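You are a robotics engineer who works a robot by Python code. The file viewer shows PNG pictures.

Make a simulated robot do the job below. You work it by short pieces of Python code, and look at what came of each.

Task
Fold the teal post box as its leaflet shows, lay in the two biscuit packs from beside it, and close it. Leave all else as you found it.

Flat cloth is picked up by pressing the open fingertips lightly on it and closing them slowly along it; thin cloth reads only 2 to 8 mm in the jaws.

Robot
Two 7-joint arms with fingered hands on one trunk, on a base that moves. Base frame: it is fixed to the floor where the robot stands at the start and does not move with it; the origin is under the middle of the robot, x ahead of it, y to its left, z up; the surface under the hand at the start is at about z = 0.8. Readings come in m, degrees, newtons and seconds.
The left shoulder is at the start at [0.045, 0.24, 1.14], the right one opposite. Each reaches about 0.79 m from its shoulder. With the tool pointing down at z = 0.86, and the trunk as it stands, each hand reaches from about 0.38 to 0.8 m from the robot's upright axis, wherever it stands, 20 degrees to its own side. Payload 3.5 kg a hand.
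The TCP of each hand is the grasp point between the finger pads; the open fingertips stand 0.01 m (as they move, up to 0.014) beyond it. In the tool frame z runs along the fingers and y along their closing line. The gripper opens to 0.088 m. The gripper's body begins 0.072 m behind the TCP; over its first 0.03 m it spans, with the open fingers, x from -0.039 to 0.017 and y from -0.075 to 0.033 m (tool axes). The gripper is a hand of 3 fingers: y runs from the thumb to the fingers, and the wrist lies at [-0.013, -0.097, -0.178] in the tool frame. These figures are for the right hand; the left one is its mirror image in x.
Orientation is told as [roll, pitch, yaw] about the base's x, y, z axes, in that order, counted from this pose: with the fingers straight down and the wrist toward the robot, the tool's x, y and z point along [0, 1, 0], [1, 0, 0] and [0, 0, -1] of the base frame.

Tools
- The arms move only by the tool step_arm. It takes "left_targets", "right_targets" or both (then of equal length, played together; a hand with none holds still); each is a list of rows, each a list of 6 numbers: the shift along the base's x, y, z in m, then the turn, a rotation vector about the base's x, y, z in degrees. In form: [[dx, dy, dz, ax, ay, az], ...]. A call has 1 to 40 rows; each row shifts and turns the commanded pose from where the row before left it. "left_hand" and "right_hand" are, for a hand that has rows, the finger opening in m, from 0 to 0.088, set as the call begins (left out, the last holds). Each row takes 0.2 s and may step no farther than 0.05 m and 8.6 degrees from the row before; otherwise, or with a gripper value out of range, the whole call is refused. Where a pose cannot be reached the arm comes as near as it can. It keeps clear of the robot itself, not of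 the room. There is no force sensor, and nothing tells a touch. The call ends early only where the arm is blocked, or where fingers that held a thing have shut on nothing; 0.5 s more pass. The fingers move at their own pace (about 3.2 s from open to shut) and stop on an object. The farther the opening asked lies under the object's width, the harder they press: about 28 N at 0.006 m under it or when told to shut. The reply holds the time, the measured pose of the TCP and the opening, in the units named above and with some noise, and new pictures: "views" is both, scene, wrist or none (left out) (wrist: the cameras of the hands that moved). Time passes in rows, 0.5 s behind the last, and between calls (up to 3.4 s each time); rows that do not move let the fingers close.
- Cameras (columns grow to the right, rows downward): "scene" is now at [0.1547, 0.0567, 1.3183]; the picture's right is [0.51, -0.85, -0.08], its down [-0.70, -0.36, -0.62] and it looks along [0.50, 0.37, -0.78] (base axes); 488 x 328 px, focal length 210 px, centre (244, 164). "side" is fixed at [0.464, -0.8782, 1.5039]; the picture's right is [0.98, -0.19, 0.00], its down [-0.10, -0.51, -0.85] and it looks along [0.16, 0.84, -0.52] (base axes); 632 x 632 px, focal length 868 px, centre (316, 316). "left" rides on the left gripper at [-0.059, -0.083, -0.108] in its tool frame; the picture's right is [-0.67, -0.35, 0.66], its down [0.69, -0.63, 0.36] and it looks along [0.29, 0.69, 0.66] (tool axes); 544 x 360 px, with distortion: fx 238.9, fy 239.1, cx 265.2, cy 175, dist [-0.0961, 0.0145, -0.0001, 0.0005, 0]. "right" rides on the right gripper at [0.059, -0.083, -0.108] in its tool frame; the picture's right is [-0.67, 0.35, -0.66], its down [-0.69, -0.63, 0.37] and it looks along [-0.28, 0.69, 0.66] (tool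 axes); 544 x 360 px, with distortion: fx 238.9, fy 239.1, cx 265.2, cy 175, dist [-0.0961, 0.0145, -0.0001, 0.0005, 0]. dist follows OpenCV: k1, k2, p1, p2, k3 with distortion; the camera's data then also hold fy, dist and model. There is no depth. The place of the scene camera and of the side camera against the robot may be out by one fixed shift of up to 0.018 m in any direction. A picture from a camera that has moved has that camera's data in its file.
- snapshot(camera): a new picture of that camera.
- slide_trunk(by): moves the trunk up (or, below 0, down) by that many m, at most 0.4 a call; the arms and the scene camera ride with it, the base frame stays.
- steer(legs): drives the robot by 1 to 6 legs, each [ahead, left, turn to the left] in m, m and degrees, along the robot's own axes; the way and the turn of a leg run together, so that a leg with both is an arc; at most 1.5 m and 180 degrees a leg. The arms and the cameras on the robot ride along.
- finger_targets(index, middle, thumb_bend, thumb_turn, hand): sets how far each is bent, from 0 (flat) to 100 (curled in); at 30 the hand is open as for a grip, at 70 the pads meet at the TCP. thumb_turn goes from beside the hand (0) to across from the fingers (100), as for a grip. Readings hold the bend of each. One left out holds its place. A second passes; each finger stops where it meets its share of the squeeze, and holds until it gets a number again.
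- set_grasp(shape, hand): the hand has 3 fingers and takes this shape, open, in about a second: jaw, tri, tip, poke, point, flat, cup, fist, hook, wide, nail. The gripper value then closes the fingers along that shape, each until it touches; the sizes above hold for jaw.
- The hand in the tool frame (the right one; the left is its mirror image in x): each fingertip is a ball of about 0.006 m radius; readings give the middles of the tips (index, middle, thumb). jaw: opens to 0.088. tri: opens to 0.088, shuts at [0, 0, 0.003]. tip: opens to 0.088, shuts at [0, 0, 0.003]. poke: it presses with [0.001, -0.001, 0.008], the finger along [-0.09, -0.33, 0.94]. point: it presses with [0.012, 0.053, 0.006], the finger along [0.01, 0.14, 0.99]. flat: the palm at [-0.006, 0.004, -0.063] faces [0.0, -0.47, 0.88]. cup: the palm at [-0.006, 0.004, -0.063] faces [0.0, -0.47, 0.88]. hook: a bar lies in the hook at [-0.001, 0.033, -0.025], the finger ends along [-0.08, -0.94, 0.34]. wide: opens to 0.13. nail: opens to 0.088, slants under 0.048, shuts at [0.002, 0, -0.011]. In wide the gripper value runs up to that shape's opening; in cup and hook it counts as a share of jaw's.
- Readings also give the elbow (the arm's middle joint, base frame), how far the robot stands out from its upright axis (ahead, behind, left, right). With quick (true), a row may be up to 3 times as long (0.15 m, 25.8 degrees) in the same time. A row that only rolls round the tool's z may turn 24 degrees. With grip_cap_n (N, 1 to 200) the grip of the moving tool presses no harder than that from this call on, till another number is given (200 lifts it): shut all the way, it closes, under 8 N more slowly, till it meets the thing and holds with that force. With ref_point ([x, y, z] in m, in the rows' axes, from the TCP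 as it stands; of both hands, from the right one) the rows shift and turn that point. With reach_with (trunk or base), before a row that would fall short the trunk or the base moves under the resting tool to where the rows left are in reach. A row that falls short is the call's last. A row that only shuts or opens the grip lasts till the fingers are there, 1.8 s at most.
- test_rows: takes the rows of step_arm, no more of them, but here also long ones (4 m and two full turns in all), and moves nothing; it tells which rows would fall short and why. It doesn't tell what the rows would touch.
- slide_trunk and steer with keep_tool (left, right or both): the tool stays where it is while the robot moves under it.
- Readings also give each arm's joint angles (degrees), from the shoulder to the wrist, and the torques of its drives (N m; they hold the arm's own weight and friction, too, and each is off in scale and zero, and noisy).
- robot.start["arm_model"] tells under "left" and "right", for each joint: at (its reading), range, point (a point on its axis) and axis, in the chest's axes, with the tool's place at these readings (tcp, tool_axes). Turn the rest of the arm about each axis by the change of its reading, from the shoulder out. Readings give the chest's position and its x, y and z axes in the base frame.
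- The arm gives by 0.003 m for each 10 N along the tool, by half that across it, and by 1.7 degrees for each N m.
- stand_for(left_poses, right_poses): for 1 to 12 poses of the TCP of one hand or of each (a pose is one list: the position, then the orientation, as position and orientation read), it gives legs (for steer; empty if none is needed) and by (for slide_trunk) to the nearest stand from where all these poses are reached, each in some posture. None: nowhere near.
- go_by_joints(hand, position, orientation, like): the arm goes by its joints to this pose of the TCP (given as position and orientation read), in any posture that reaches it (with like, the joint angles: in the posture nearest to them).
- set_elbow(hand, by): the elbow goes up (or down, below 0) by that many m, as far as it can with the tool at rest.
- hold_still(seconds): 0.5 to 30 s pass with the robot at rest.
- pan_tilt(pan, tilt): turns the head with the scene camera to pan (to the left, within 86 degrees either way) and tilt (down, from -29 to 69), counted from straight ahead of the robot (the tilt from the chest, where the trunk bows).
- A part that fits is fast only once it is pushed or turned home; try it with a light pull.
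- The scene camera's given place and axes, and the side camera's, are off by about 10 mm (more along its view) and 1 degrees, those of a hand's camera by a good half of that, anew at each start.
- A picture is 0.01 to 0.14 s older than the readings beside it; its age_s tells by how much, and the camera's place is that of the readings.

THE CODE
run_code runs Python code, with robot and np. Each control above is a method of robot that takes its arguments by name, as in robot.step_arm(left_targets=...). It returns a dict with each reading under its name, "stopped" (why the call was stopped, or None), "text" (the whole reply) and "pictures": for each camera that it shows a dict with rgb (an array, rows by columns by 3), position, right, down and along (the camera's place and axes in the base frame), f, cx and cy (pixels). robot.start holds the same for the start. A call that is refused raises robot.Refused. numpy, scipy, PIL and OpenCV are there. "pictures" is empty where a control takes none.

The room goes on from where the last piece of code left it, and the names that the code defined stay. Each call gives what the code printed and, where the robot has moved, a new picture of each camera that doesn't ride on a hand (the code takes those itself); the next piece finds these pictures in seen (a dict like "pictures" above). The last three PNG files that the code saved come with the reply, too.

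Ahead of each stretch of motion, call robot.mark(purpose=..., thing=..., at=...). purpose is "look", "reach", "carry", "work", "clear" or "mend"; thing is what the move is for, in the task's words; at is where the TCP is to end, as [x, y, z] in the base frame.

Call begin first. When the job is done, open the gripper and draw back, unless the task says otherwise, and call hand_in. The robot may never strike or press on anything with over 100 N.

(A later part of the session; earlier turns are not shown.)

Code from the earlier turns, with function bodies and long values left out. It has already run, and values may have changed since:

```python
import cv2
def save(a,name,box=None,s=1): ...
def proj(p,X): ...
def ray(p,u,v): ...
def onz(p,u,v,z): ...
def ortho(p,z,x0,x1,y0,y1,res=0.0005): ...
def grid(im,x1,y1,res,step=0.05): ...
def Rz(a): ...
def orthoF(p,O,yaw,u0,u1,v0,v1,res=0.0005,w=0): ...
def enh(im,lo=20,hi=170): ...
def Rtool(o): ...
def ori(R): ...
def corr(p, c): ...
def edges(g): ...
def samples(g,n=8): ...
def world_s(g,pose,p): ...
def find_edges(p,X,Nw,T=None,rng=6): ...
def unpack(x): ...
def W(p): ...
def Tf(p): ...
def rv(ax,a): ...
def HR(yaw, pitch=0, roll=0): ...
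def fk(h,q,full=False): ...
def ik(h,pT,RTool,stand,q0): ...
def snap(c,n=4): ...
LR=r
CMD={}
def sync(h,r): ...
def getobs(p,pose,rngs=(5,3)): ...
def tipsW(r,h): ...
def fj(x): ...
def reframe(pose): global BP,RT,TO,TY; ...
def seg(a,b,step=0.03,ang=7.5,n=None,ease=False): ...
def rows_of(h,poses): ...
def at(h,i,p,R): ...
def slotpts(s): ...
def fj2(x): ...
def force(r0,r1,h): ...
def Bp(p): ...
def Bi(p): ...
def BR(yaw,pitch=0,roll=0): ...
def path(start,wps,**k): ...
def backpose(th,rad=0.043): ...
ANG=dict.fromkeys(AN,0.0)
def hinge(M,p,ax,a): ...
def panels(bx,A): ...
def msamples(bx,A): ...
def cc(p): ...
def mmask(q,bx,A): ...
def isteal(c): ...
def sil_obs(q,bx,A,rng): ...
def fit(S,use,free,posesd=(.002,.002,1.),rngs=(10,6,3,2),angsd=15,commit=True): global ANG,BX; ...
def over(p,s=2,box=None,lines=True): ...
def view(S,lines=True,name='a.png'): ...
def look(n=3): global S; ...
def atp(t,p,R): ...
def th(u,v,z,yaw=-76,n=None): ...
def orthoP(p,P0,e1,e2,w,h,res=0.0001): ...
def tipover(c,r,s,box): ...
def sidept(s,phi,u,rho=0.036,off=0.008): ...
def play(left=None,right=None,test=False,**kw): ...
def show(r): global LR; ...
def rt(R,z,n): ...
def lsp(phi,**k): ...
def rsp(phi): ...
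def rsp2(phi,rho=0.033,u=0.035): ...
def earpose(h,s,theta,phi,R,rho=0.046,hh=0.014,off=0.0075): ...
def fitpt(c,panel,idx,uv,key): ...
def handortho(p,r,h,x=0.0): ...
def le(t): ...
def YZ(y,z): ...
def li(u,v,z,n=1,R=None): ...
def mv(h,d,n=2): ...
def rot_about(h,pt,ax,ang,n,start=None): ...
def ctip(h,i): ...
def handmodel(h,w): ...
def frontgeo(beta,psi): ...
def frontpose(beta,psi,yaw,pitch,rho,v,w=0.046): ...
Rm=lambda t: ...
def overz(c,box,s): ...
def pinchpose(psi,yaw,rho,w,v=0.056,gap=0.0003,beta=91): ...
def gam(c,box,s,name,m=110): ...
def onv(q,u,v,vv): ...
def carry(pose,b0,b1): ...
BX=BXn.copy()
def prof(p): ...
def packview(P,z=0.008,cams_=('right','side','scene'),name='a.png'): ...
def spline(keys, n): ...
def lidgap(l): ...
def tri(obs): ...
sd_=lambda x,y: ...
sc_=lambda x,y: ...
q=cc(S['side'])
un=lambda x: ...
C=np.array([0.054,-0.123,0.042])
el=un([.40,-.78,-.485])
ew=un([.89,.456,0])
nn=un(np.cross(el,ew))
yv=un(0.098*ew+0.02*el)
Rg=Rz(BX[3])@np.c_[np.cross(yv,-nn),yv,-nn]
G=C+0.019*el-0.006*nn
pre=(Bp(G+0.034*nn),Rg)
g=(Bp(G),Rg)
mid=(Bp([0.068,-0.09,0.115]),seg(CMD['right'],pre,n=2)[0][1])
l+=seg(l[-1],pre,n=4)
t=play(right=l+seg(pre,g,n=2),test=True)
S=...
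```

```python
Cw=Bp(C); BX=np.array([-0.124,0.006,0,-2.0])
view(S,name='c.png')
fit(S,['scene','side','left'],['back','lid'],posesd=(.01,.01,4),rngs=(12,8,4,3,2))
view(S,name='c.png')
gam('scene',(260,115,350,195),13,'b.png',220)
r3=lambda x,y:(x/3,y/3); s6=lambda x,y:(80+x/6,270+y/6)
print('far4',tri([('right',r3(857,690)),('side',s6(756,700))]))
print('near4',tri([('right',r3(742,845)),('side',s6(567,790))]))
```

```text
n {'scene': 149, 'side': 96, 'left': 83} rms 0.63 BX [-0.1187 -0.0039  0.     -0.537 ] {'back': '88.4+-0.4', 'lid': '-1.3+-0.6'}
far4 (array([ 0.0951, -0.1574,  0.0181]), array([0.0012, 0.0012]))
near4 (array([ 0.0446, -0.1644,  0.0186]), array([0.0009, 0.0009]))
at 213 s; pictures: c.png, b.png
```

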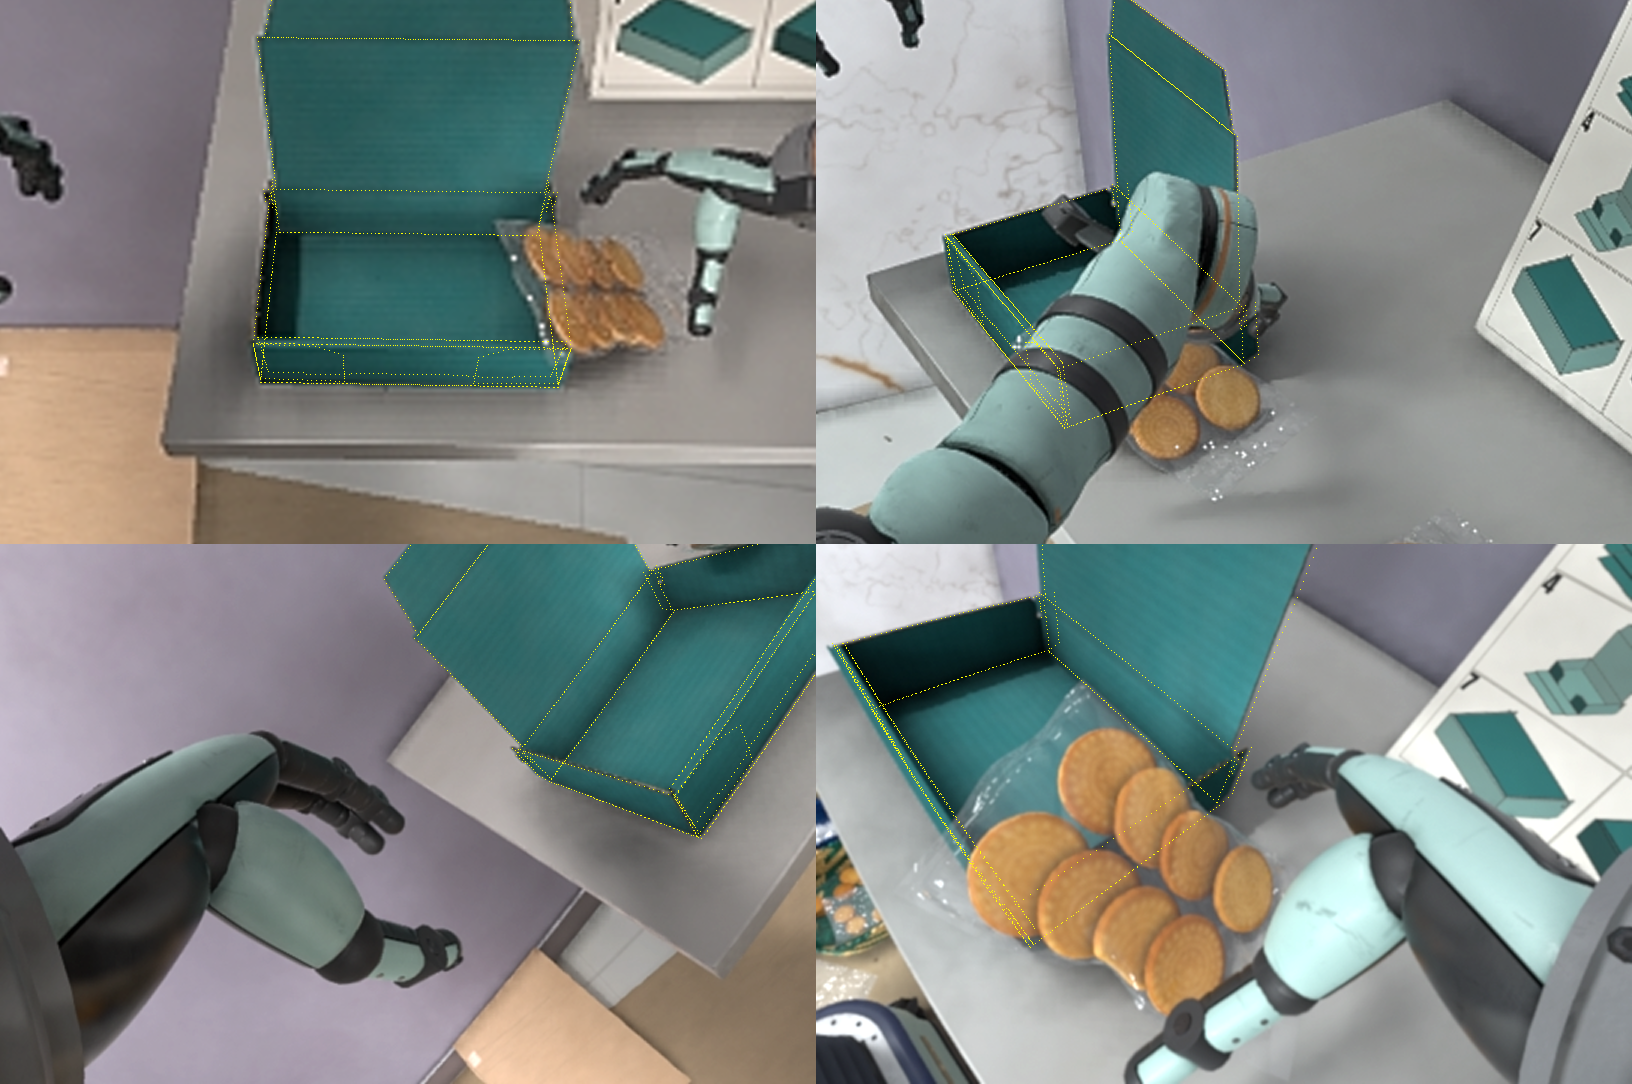

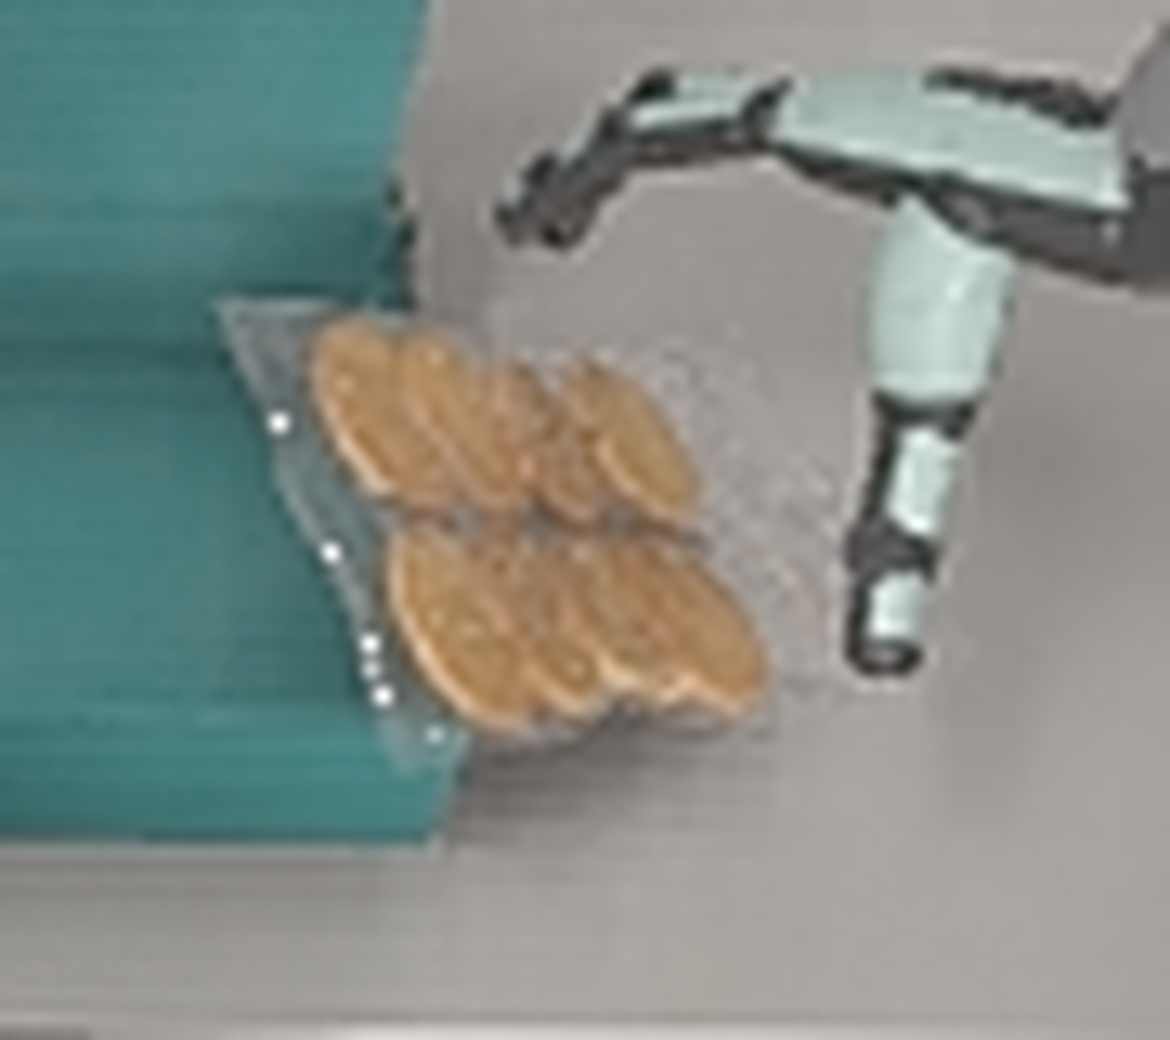

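```python
sc_=lambda x,y:(260+x/13,115+y/13)
pts={}
for n_,a,b in [('far1',(582,475),(385,412)),('near1',(430,660),(470,625)),('far4',(857,690),(635,445)),('near4',(742,845),(695,630)),('far2',(678,548),(462,425)),('near2',(548,722),(540,622)),('corner',(532,270),(215,297))]:
    x,e=tri([('right',r3(*a)),('scene',sc_(*b))]); pts[n_]=x; print(n_,x,e)
pts['far4']=np.array([0.0951,-0.1574,0.0181]); pts['near4']=np.array([0.0446,-0.1644,0.0186])
X=np.array([pts[k] for k in ('far1','near1','far4','near4','far2','near2')]); C=X[:4].mean(0); nn=np.linalg.svd(X-X.mean(0))[2][2]; nn*=np.sign(nn[2])
el=un(pts['far4']+pts['near4']-pts['far1']-pts['near1']); el=un(el-nn*(nn@el)); ew=np.cross(nn,el); print(C,nn,el,ew)
Q=Rz(BX[3]); ims=[]
for c in ('right','scene','side'):
    o=orthoP(S[c],Bp(C+0.075*ew-0.09*el),Q@el,-Q@ew,0.2,0.15,0.0004).copy()
    for a in np.arange(-0.08,0.101,0.02):
        for b in np.arange(-0.06,0.061,0.02): cv2.circle(o,(int((a+.09)/.0004),int((.075-b)/.0004)),2,(255,0,0) if abs(a)+abs(b)>1e-6 else (0,0,255),-1)
    ims.append(o)
save(np.hstack(ims),'a.png')
```

```text
far1 [ 0.0579 -0.0908  0.0713] [0.0019 0.0019]
near1 [ 0.0128 -0.1044  0.0627] [0.0001 0.0001]
far4 [ 0.0899 -0.1581  0.0243] [0.0004 0.0004]
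near4 [ 0.0428 -0.1649  0.0195] [0.0009 0.0009]
far2 [ 0.0681 -0.1106  0.0562] [0.0008 0.0008]
near2 [ 0.0239 -0.1228  0.0485] [0.0002 0.0002]
corner [ 0.0721 -0.0536  0.0921] [0.0007 0.0007]
[ 0.0526   -0.12925   0.042675] [ 0.04885901 -0.59316346  0.8035981 ] [ 0.39660682 -0.72688929 -0.56065586] [0.91668742 0.34610557 0.19973758]
at 213 s; pictures: a.png
```

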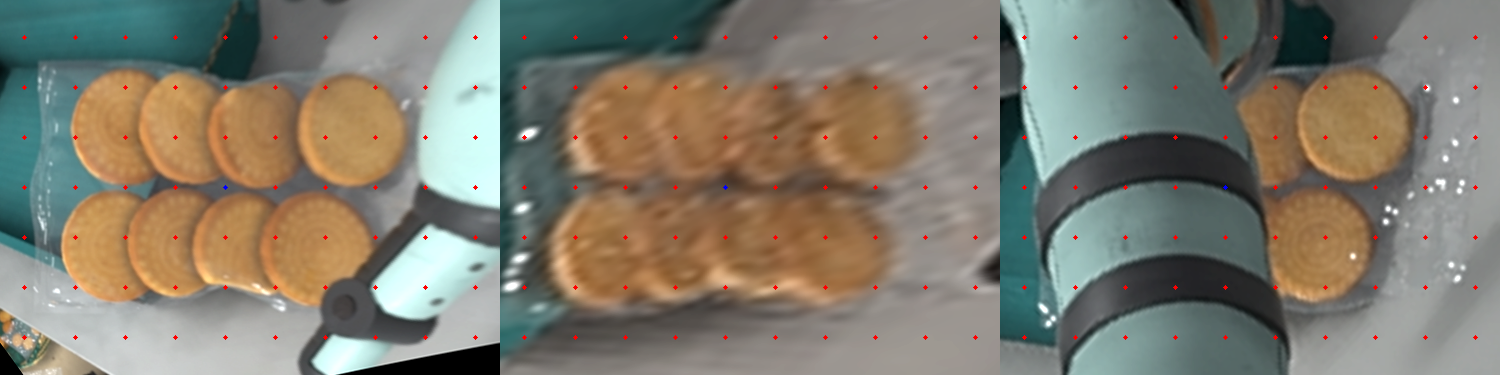

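```python
yv=un(0.1*ew+0.018*el); Rg=Rz(BX[3])@np.c_[np.cross(yv,-nn),yv,-nn]
g=(Bp(C+0.0135*el-0.010*nn),Rg); pre=(Bp(C+0.0135*el+0.012*nn),Rg)
print(Bi(g[0]+np.array([[.005,.062,-.005],[-.009,.062,-.005],[0,-.062,-.005],[.005,.05,.002]])@Rg.T).round(3))
l=seg(CMD['right'],pre)+seg(pre,g,n=2)
def carry1(start):
    e=(Bp([0.069,0.0,0.016]),BR(-9,4,0))
    a=(Bp([0.06,-0.135,0.078]),seg(start,e,n=4)[0][1]); b=(Bp([0.064,-0.07,0.10]),seg(start,e,n=4)[2][1]); c=(Bp([0.067,0.0,0.075]),e[1])
    return path(start,[(*a,2),(*b,3),(*c,2),(*e,3)])
t=play(right=l+carry1(g),test=True)
if t['text'].startswith('every'):
    r0=LR
    r=play(right=l,right_hand=0.112)
    r=play(right=[g],right_hand=0.060,grip_cap_n=12)
    print(r['right_bend'],r['right_fingertips'])
    S=look(3); save(S['right']['rgb'],'a.png',None,2.5); gam('scene',(260,115,350,195),11,'b.png',220)
else: print(t['text'])
```

```text
[[ 0.117 -0.119  0.04 ]
 [ 0.12  -0.13   0.032]
 [-0.003 -0.149  0.025]
 [ 0.105 -0.117  0.033]]
15 rows: every row is in reach
t 214.9 stopped None []
  left err [0.1 2.3 0.7] w 0.0475 q [  29   39  -11  137   64 -108   65] tq [8.01, 4.61, 3.68, 2.33, -0.17, 0.27, 0.05]
    tips(box mm) [[23.9, 206.8, 164.9], [28.7, 220.5, 165.7], [-32.1, 226.9, 150.1]]
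  right err [0.6 0.3 0.6] w 0.1127 q [ 26  43 -21 100  80 -55  37] tq [9.0, 4.08, 6.37, 4.75, 0.2, 0.33, -0.11]
    tips(box mm) [[115.1, -119.2, 40.1], [120.7, -129.7, 32.9], [-1.0, -148.8, 26.1]]
t 216.6 stopped None []
  left err [0.1 2.3 0.6] w 0.0475 q [  29   39  -11  137   64 -108   65] tq [8.43, 4.63, 3.73, 2.07, -0.11, 0.22, 0.04]
    tips(box mm) [[23.9, 206.9, 164.7], [28.8, 220.6, 165.5], [-32.1, 226.8, 150.1]]
  right err [ 0.4  0.6 -0. ] w 0.0396 q [ 26  43 -21 100  80 -55  37] tq [9.36, 3.76, 6.55, 4.39, 0.23, 0.4, -0.06]
    tips(box mm) [[78.4, -122.3, 29.3], [86.6, -131.6, 22.1], [35.9, -134.9, 23.1]]
[55.0, 50.0, 54.0, 100.0] [[0.0047, 0.0224, 0.0032], [-0.0087, 0.0277, 0.0031], [0.0008, -0.0222, 0.0029]]
at 217 s; pictures: scene, side, a.png, b.png
```

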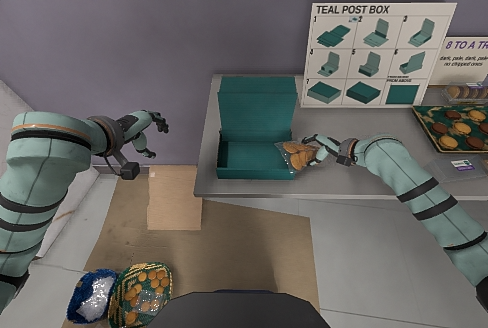

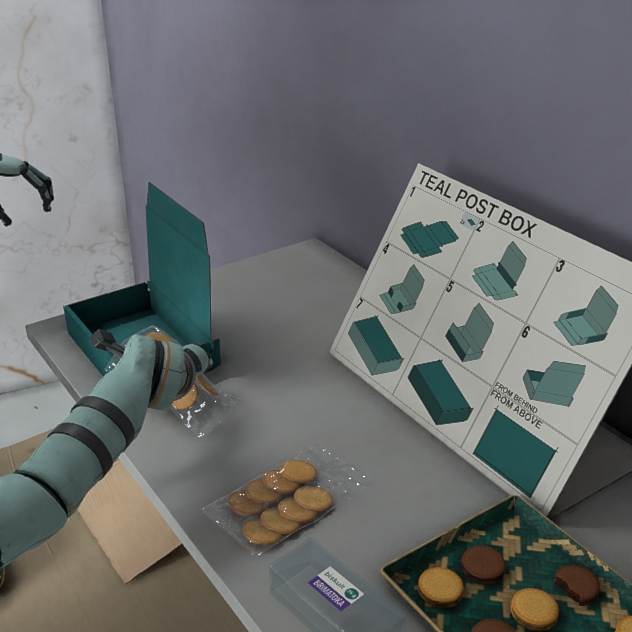

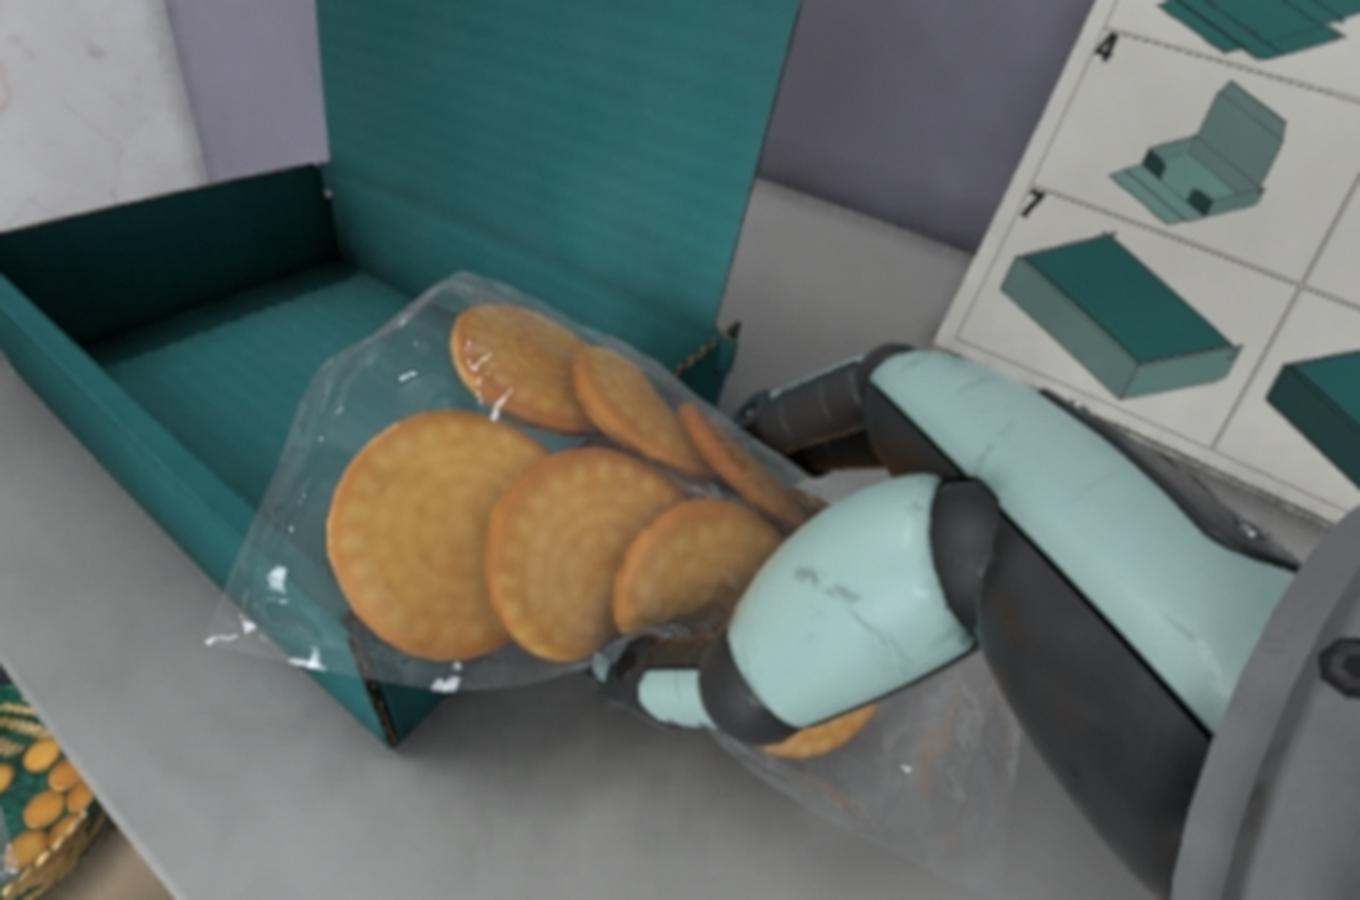

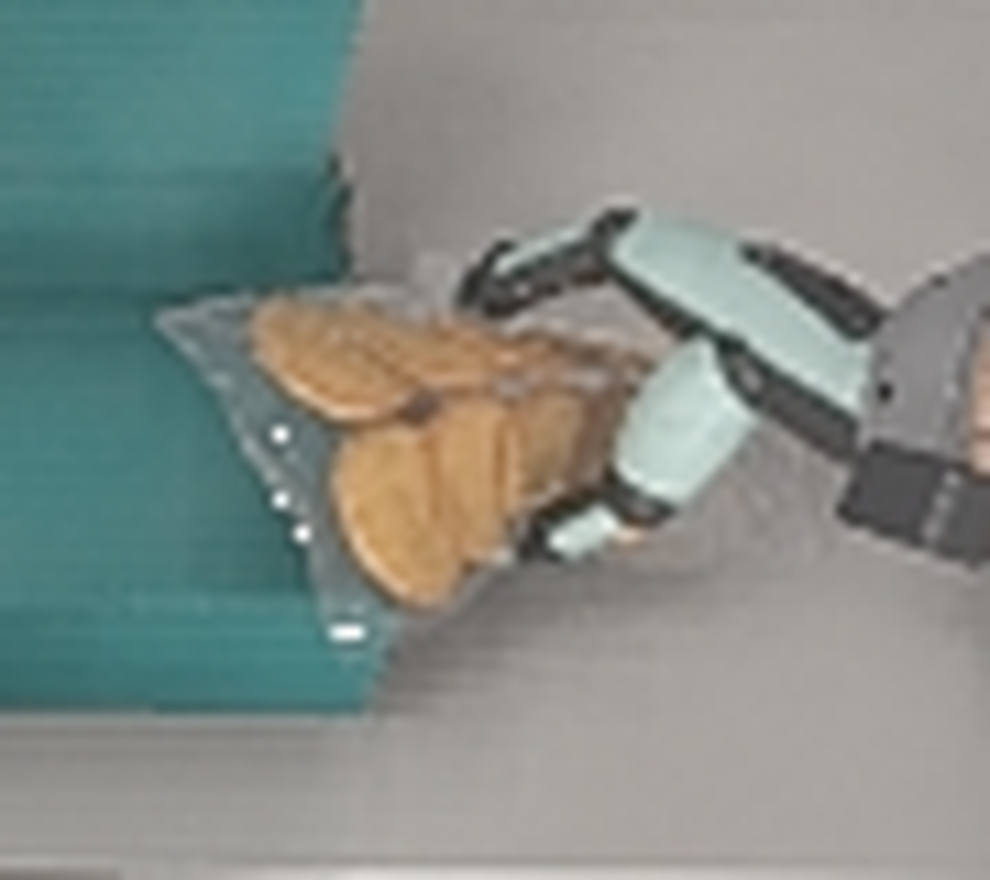

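```python
l=carry1(CMD['right'])[:-2]
robot.mark(purpose='carry',thing='first biscuit pack',at=W(Bp([0.069,0.0,0.016])).tolist())
r=play(right=l)
print(r['right_bend'],r['right_fingertips'])
S=look(1); view(S,False)
```

```text
t 219.0 stopped None []
  left err [0.2 2.6 0.6] w 0.0475 q [  29   39  -11  137   64 -108   65] tq [8.18, 4.61, 3.84, 2.11, -0.17, 0.3, 0.03]
    tips(box mm) [[23.9, 207.2, 164.7], [28.8, 220.9, 165.5], [-32.1, 227.1, 150.1]]
  right err [ 0.1  2.  -1. ] w 0.0343 q [  54   19  -47   99   49 -120  109] tq [13.35, 0.47, 6.49, 4.33, -0.63, 0.02, -0.01]
    tips(box mm) [[89.5, 3.5, 53.0], [89.3, -10.7, 52.8], [44.2, 6.0, 50.8]]
[57.0, 55.0, 54.0, 100.0] [[0.005, 0.0211, 0.0028], [-0.0091, 0.0231, 0.0032], [0.0002, -0.0241, 0.0018]]
at 219 s; pictures: scene, side, a.png
```

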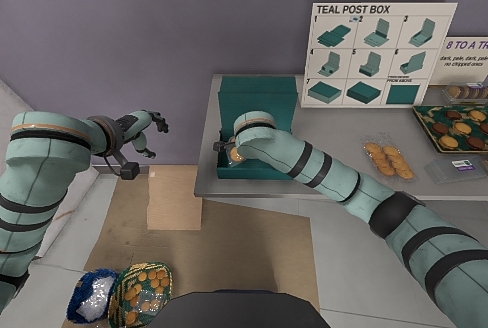

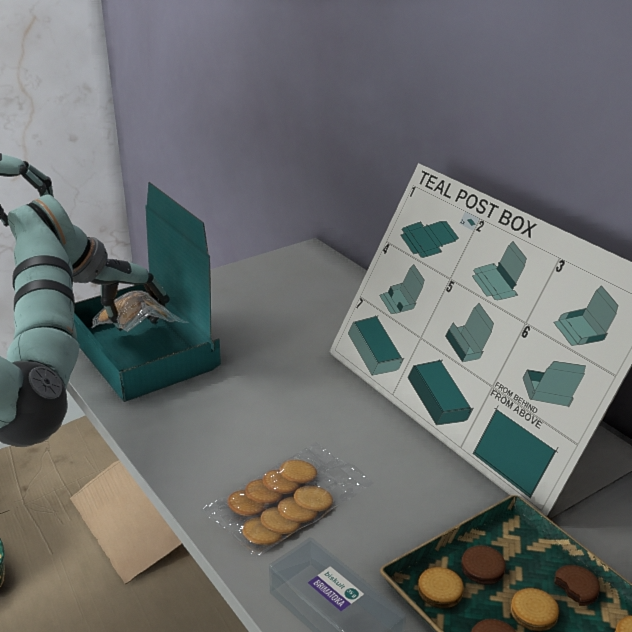

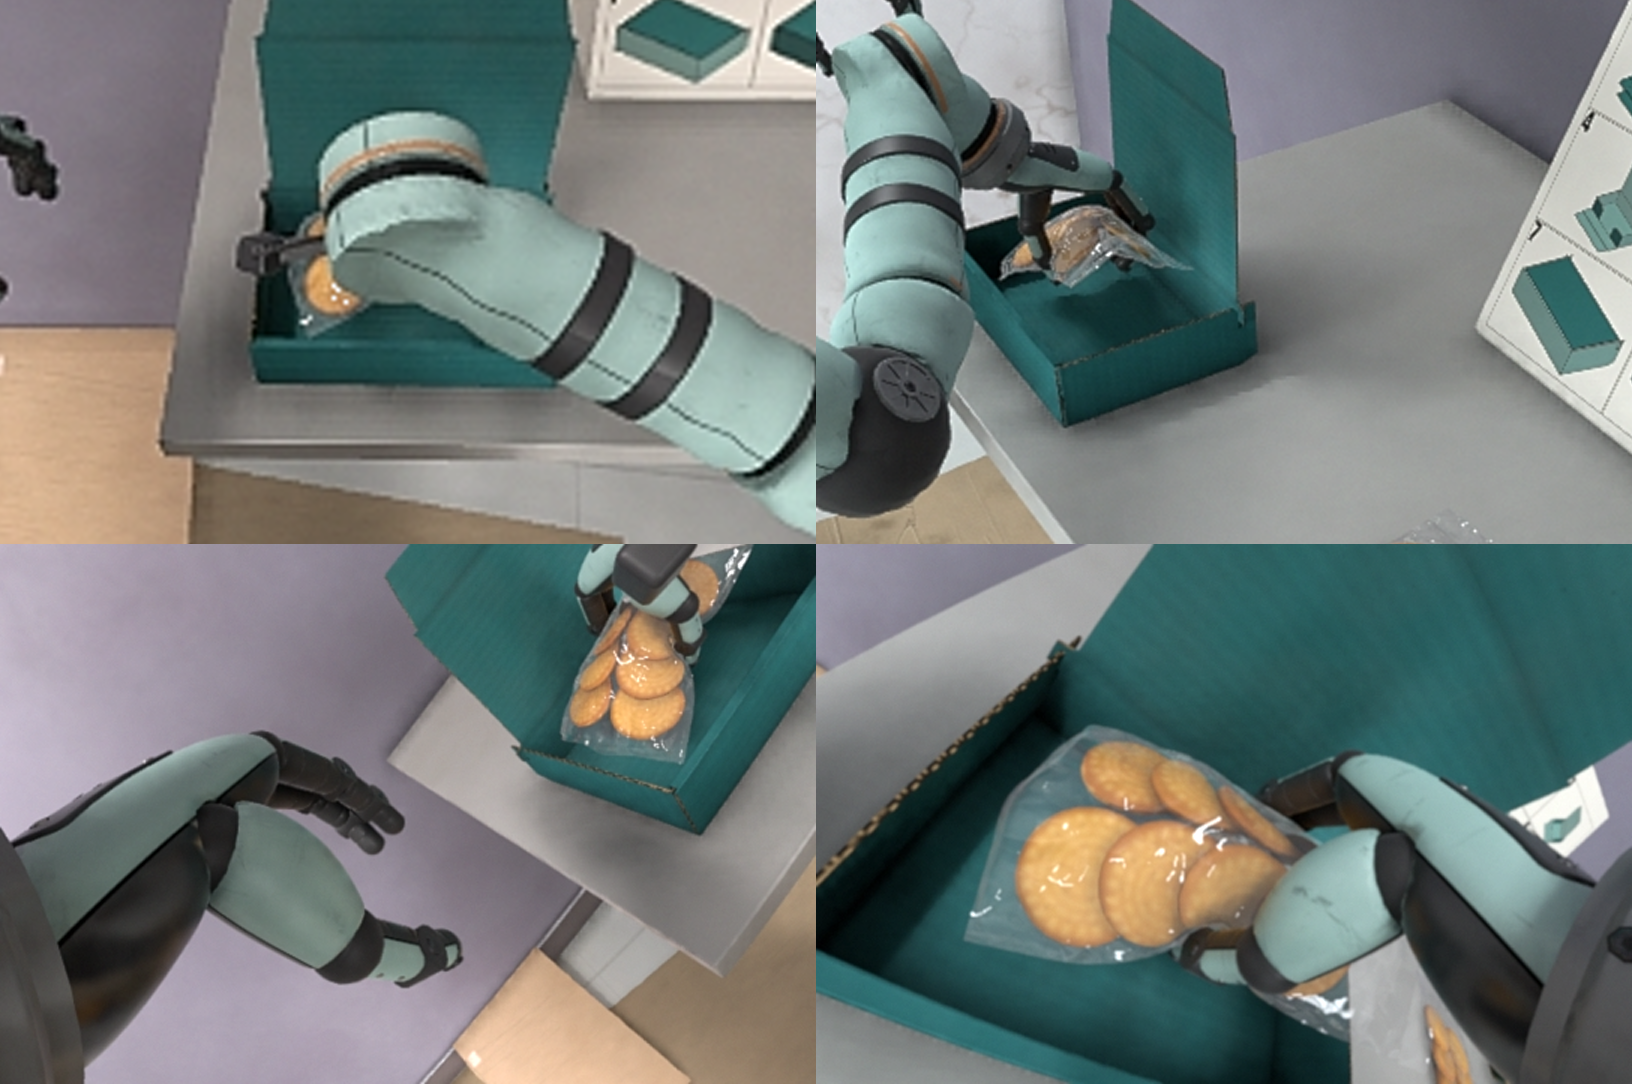

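```python
print(tri([('left',(456,147)),('right',(99,265))]),tri([('left',(375,129)),('right',(186,121))]))
q=cc(S['side'])
for uv in [(188,322),(124,331)]: print([Bi(Tf(onz(q,*uv,W([0,0,z])[2]))).round(3) for z in (0.05,0.06,0.07,0.08,0.09)])
for yaw,pitch,roll in [(-9,4,0),(-14,6,6),(-16,6,10),(-14,4,10)]:
    e=(Bp([0.071,-0.002,0.016]),BR(yaw,pitch,roll)); print(e[1][:,2].round(2)); play(right=seg(CMD['right'],e,n=3),test=True)
```

```text
(array([0.022 , 0.0701, 0.0205]), array([0.0008, 0.0008])) (array([0.1236, 0.0759, 0.0311]), array([0.001, 0.001]))
[array([ 0.131, -0.04 ,  0.05 ]), array([ 0.124, -0.055,  0.06 ]), array([ 0.118, -0.07 ,  0.07 ]), array([ 0.111, -0.085,  0.08 ]), array([ 0.104, -0.1  ,  0.09 ])]
[array([ 0.044, -0.011,  0.05 ]), array([ 0.038, -0.027,  0.06 ]), array([ 0.033, -0.042,  0.07 ]), array([ 0.027, -0.058,  0.08 ]), array([ 0.022, -0.073,  0.09 ])]
[ 0.07 -0.01 -1.  ]
3 rows: every row is in reach
[ 0.13  0.07 -0.99]
3 rows: every row is in reach
[ 0.15  0.14 -0.98]
3 rows: every row is in reach
[ 0.11  0.15 -0.98]
3 rows: every row is in reach
at 219 s; pictures: scene, side
```

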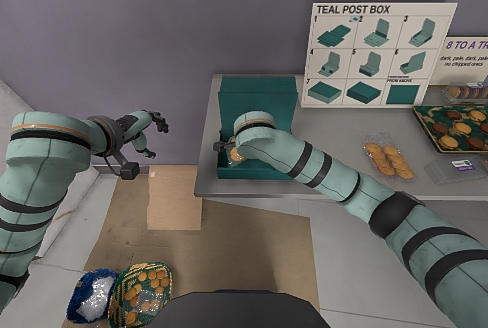

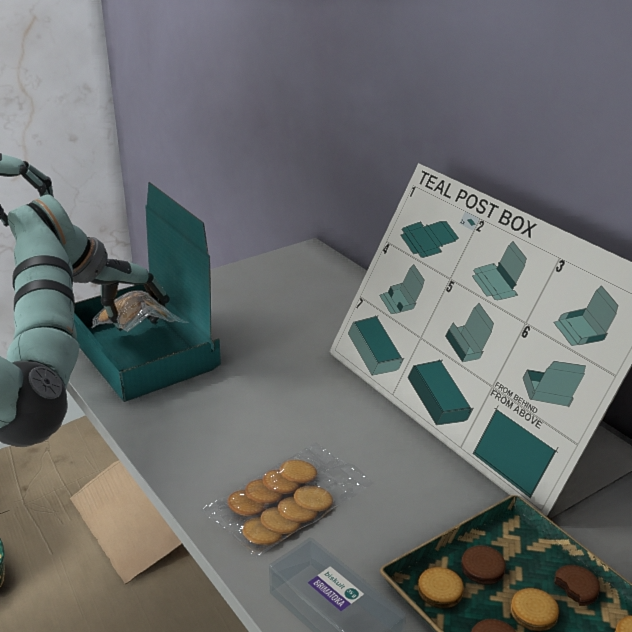

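```python
e=(Bp([0.068,0.007,0.016]),BR(-8,2,10))
r=play(right=seg(CMD['right'],e,n=3))
robot.mark(purpose='clear',thing='first biscuit pack',at=W(e[0]+[0,0,0.06]).tolist())
e2=(Bp([0.068,0.007,0.0145]),BR(-6,1,8))
r=play(right=seg(e,e2,n=4),right_hand=0.098)
print(r['right_bend'],r['right_fingertips'])
S=look(2); view(S,False)
```

```text
t 220.3 stopped None []
  left err [0.7 4.6 0.5] w 0.0475 q [  29   38  -11  137   64 -108   65] tq [8.47, 4.56, 3.88, 2.16, -0.1, 0.18, 0.06]
    tips(box mm) [[24.5, 209.2, 164.6], [29.3, 223.0, 165.4], [-31.5, 229.2, 150.0]]
  right err [1.2 1.7 1.3] w 0.0343 q [ 50  24 -49  98  43 -99 106] tq [12.64, 0.99, 6.67, 4.85, -0.45, 0.12, -0.09]
    tips(box mm) [[90.9, 10.9, 16.1], [90.9, -3.1, 13.3], [45.5, 12.7, 14.8]]
t 222.7 stopped None []
  left err [0.7 4.6 0.6] w 0.0475 q [  29   38  -11  137   64 -108   65] tq [8.66, 4.71, 3.39, 2.41, -0.15, 0.2, 0.04]
    tips(box mm) [[24.5, 209.2, 164.7], [29.3, 223.0, 165.5], [-31.5, 229.2, 150.1]]
  right err [-0.5  0.1  0.2] w 0.0996 q [  51   24  -50   97   45 -100  104] tq [12.23, 0.76, 6.7, 4.32, -0.45, 0.09, -0.06]
    tips(box mm) [[122.1, 5.8, 17.3], [120.8, -7.9, 13.7], [11.3, 12.3, 15.7]]
[28.0, 27.0, 11.0, 98.0] [[0.0049, 0.0544, -0.001], [-0.0092, 0.0546, 0.0006], [-0.0007, -0.0564, -0.002]]
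at 223 s; pictures: scene, side, a.png
```

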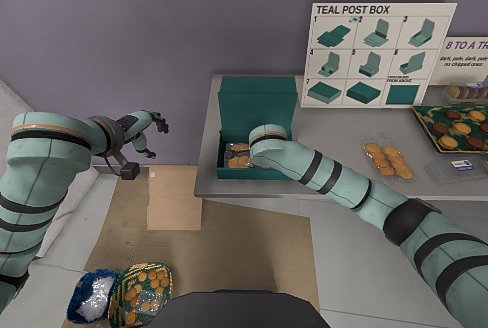

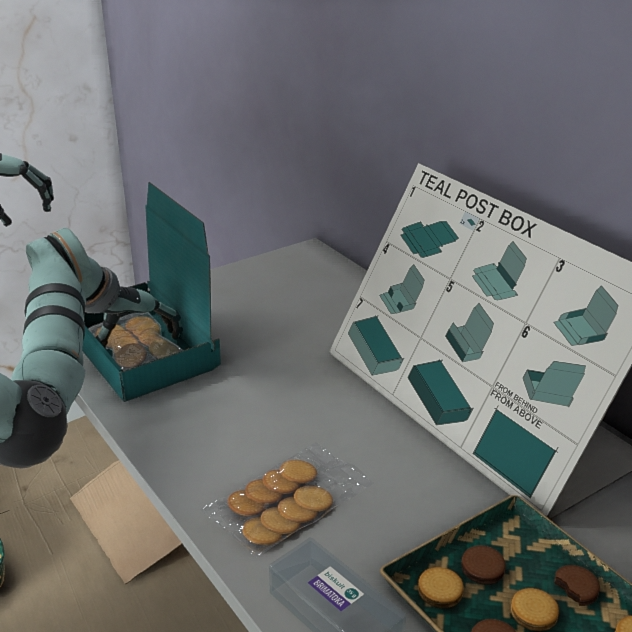

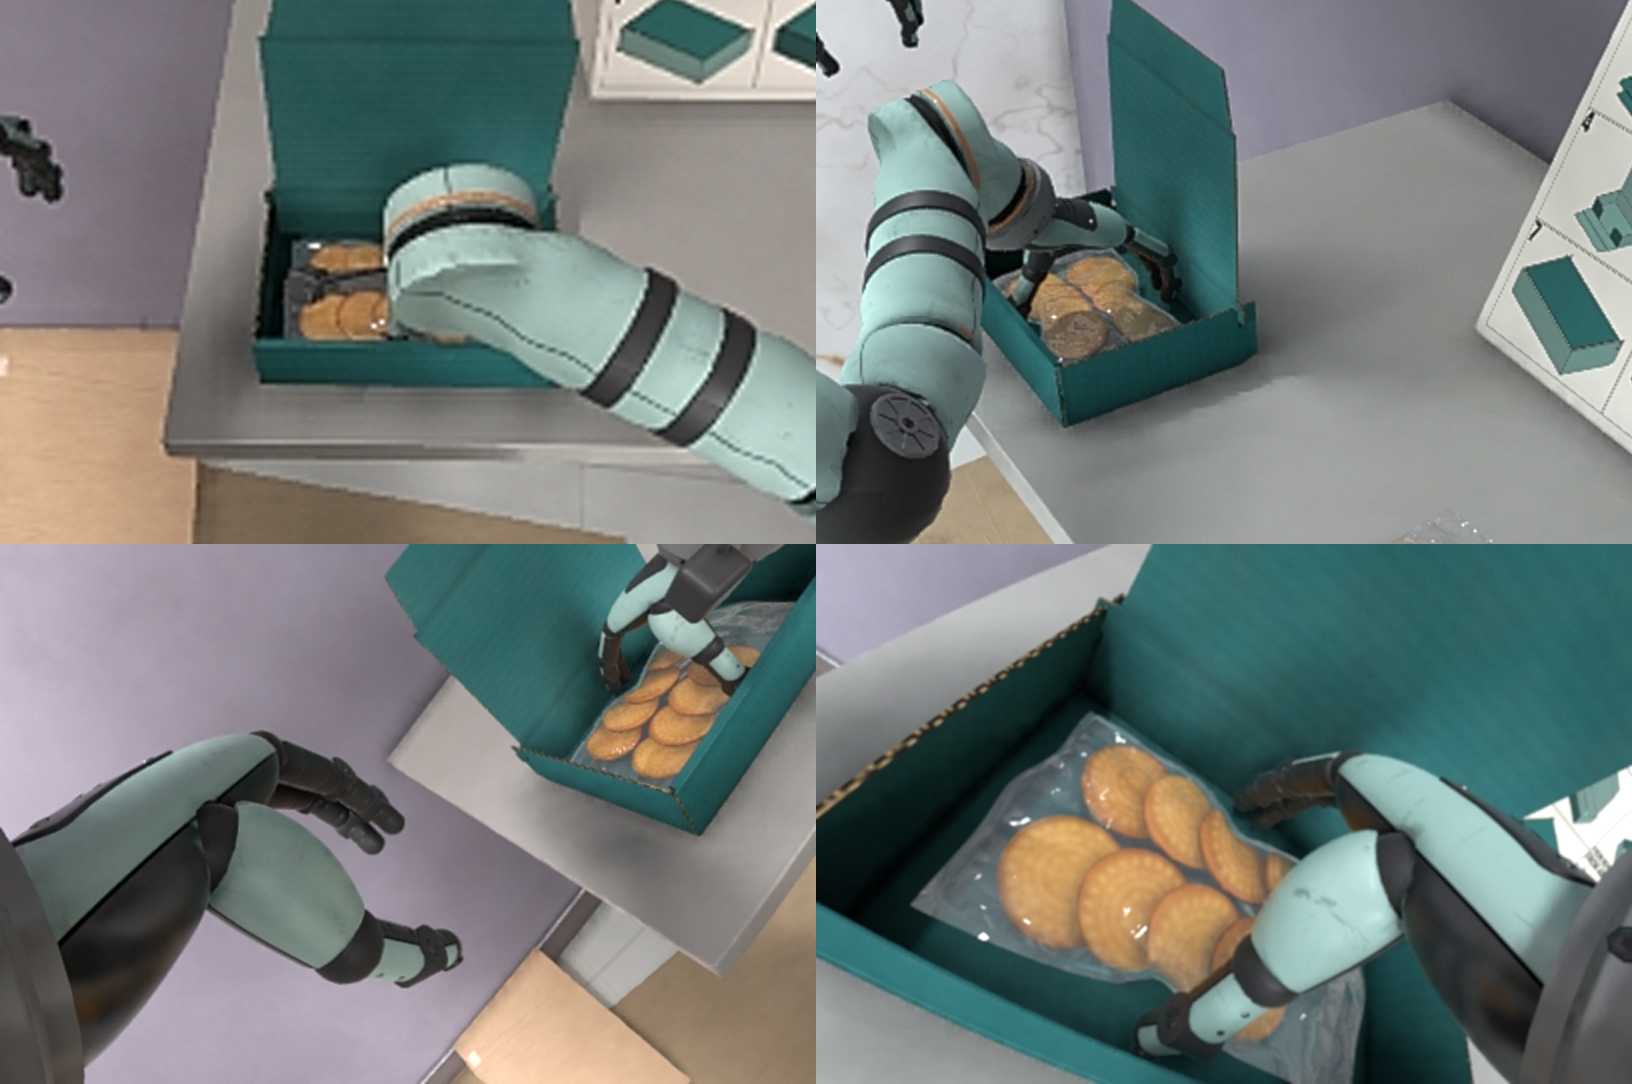

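```python
S=look(6)
gam('left',(360,20,544,170),6,'b.png',255); gam('right',(50,90,400,360),3.5,'c.png',255)
P2=np.array([-0.052,-0.394,0]); packview(P2,0.008,('side','scene'))
```

```text
at 223 s; pictures: b.png, c.png, a.png
```

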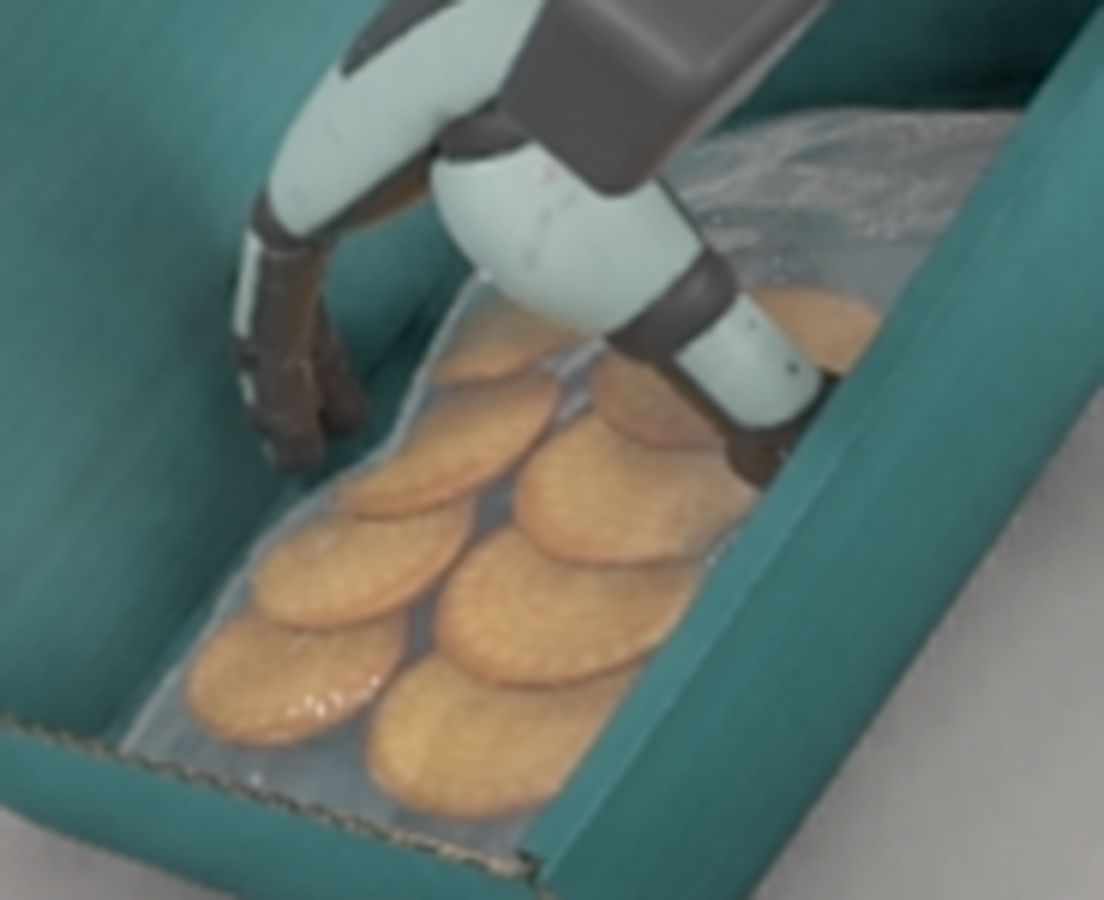

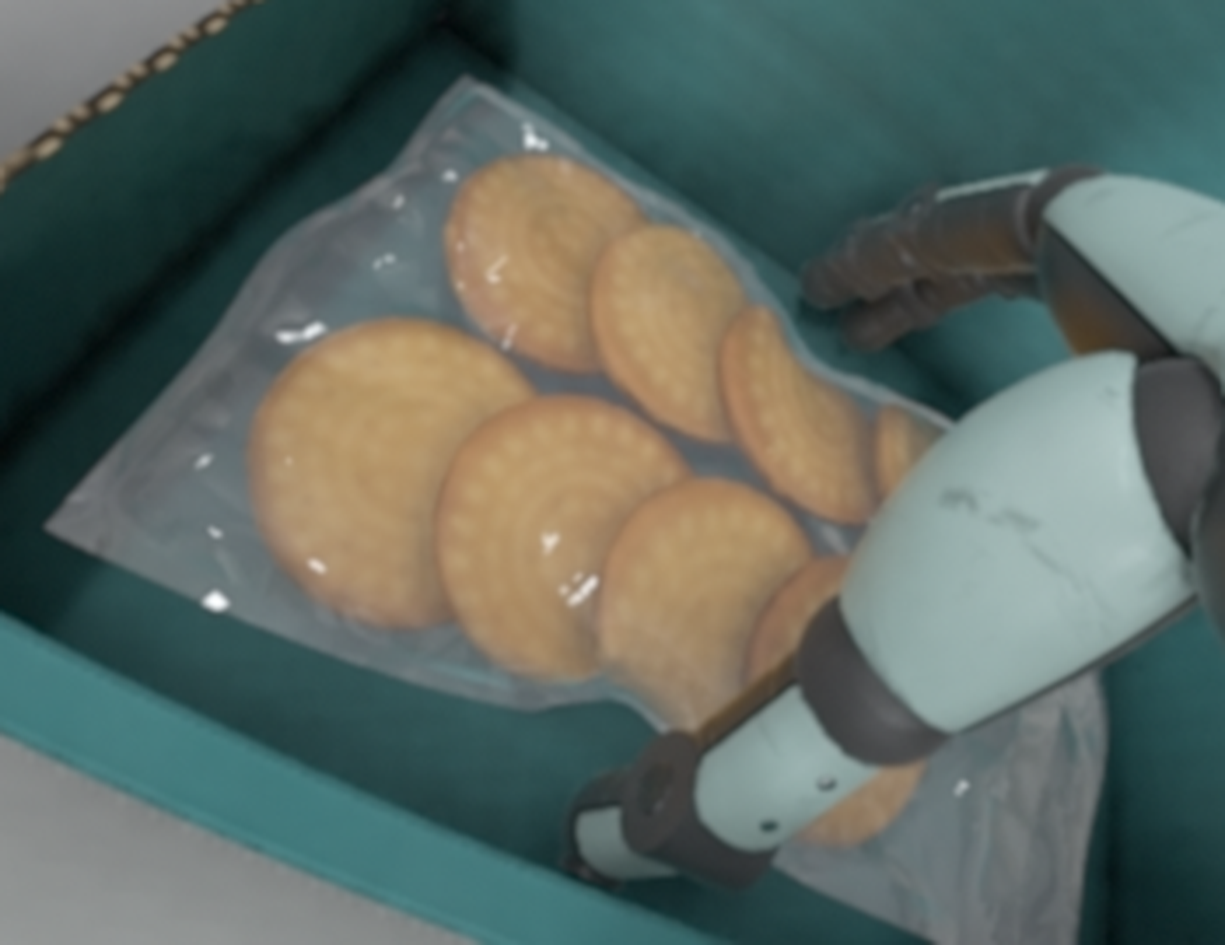

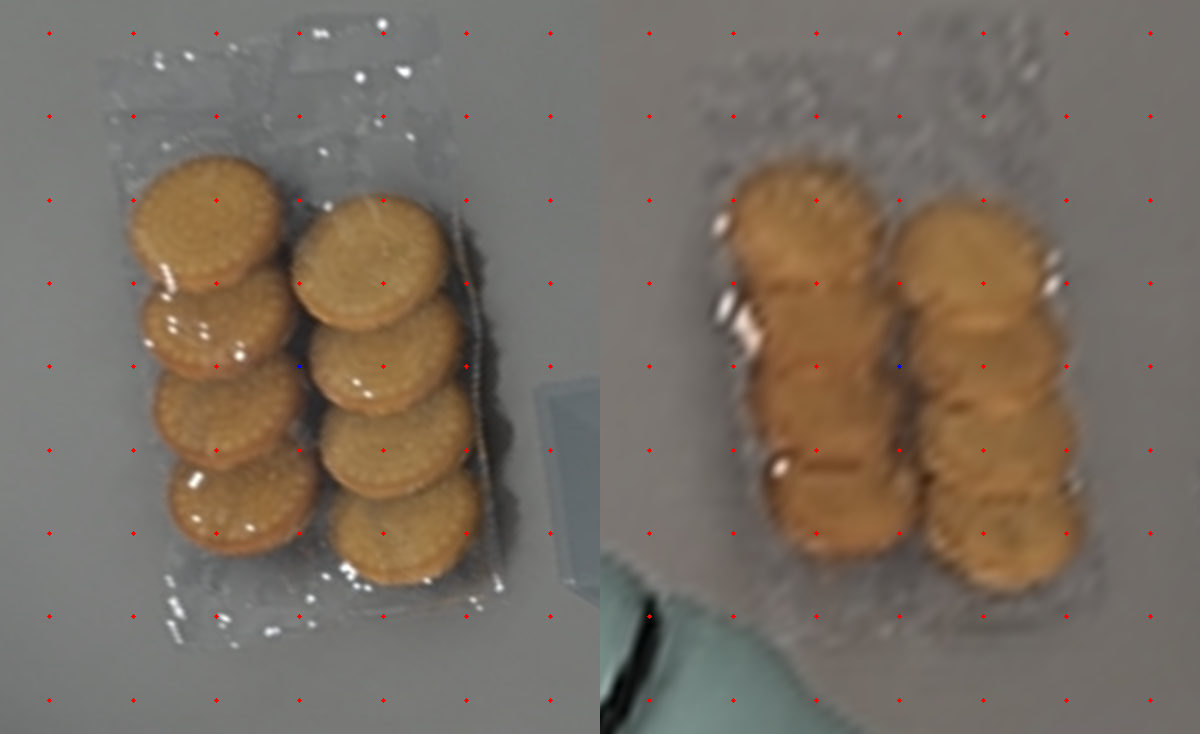

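```python
l6=lambda x,y:(360+x/6,20+y/6); r35=lambda x,y:(50+x/3.5,90+y/3.5)
for n_,a,b in [('far1/far2 inner junction',(408,612),(603,372)),('near1/2 junction',(437,655),(540,398)),('far2/3',(476,497),(736,442)),('near2/3',(512,527),(694,480)),('near3/4',(595,412),(813,560)),('far3/4',(535,372),(880,503)),('far2/3 outer',(340,508),(748,305))]:
    print(n_,tri([('left',l6(*a)),('right',r35(*b))]))
P2=np.array([-0.052,-0.3955,0])
for roll in (0,-4,-7):
    Rg=HR(97.5,0,roll); print(Rg[:,2].round(2))
    l=path(CMD['right'],[(Bp([0.064,0.0,0.075]),CMD['right'][1]),(P2+[0,0,0.05],Rg),(P2+[0,0,0.003],Rg)])
    t=play(right=l,test=True)
```

```text
far1/far2 inner junction (array([0.0789, 0.0385, 0.0079]), array([0.0005, 0.0005]))
near1/2 junction (array([0.0689, 0.0458, 0.0058]), array([0.0003, 0.0003]))
far2/3 (array([0.0794, 0.0113, 0.0109]), array([0.0005, 0.0005]))
near2/3 (array([0.0699, 0.0156, 0.0081]), array([0.0007, 0.0007]))
near3/4 (array([ 0.0629, -0.0064,  0.0167]), array([0.0006, 0.0006]))
far3/4 (array([ 0.0874, -0.0239,  0.0086]), array([0.0009, 0.0009]))
far2/3 outer (array([0.1045, 0.0201, 0.0152]), array([0.0003, 0.0003]))
[ 0.  0. -1.]
19 rows: every row is in reach
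[ 0.07  0.01 -1.  ]
19 rows: every row is in reach
[ 0.12  0.02 -0.99]
19 rows: every row is in reach
at 223 s; pictures: scene, side
```

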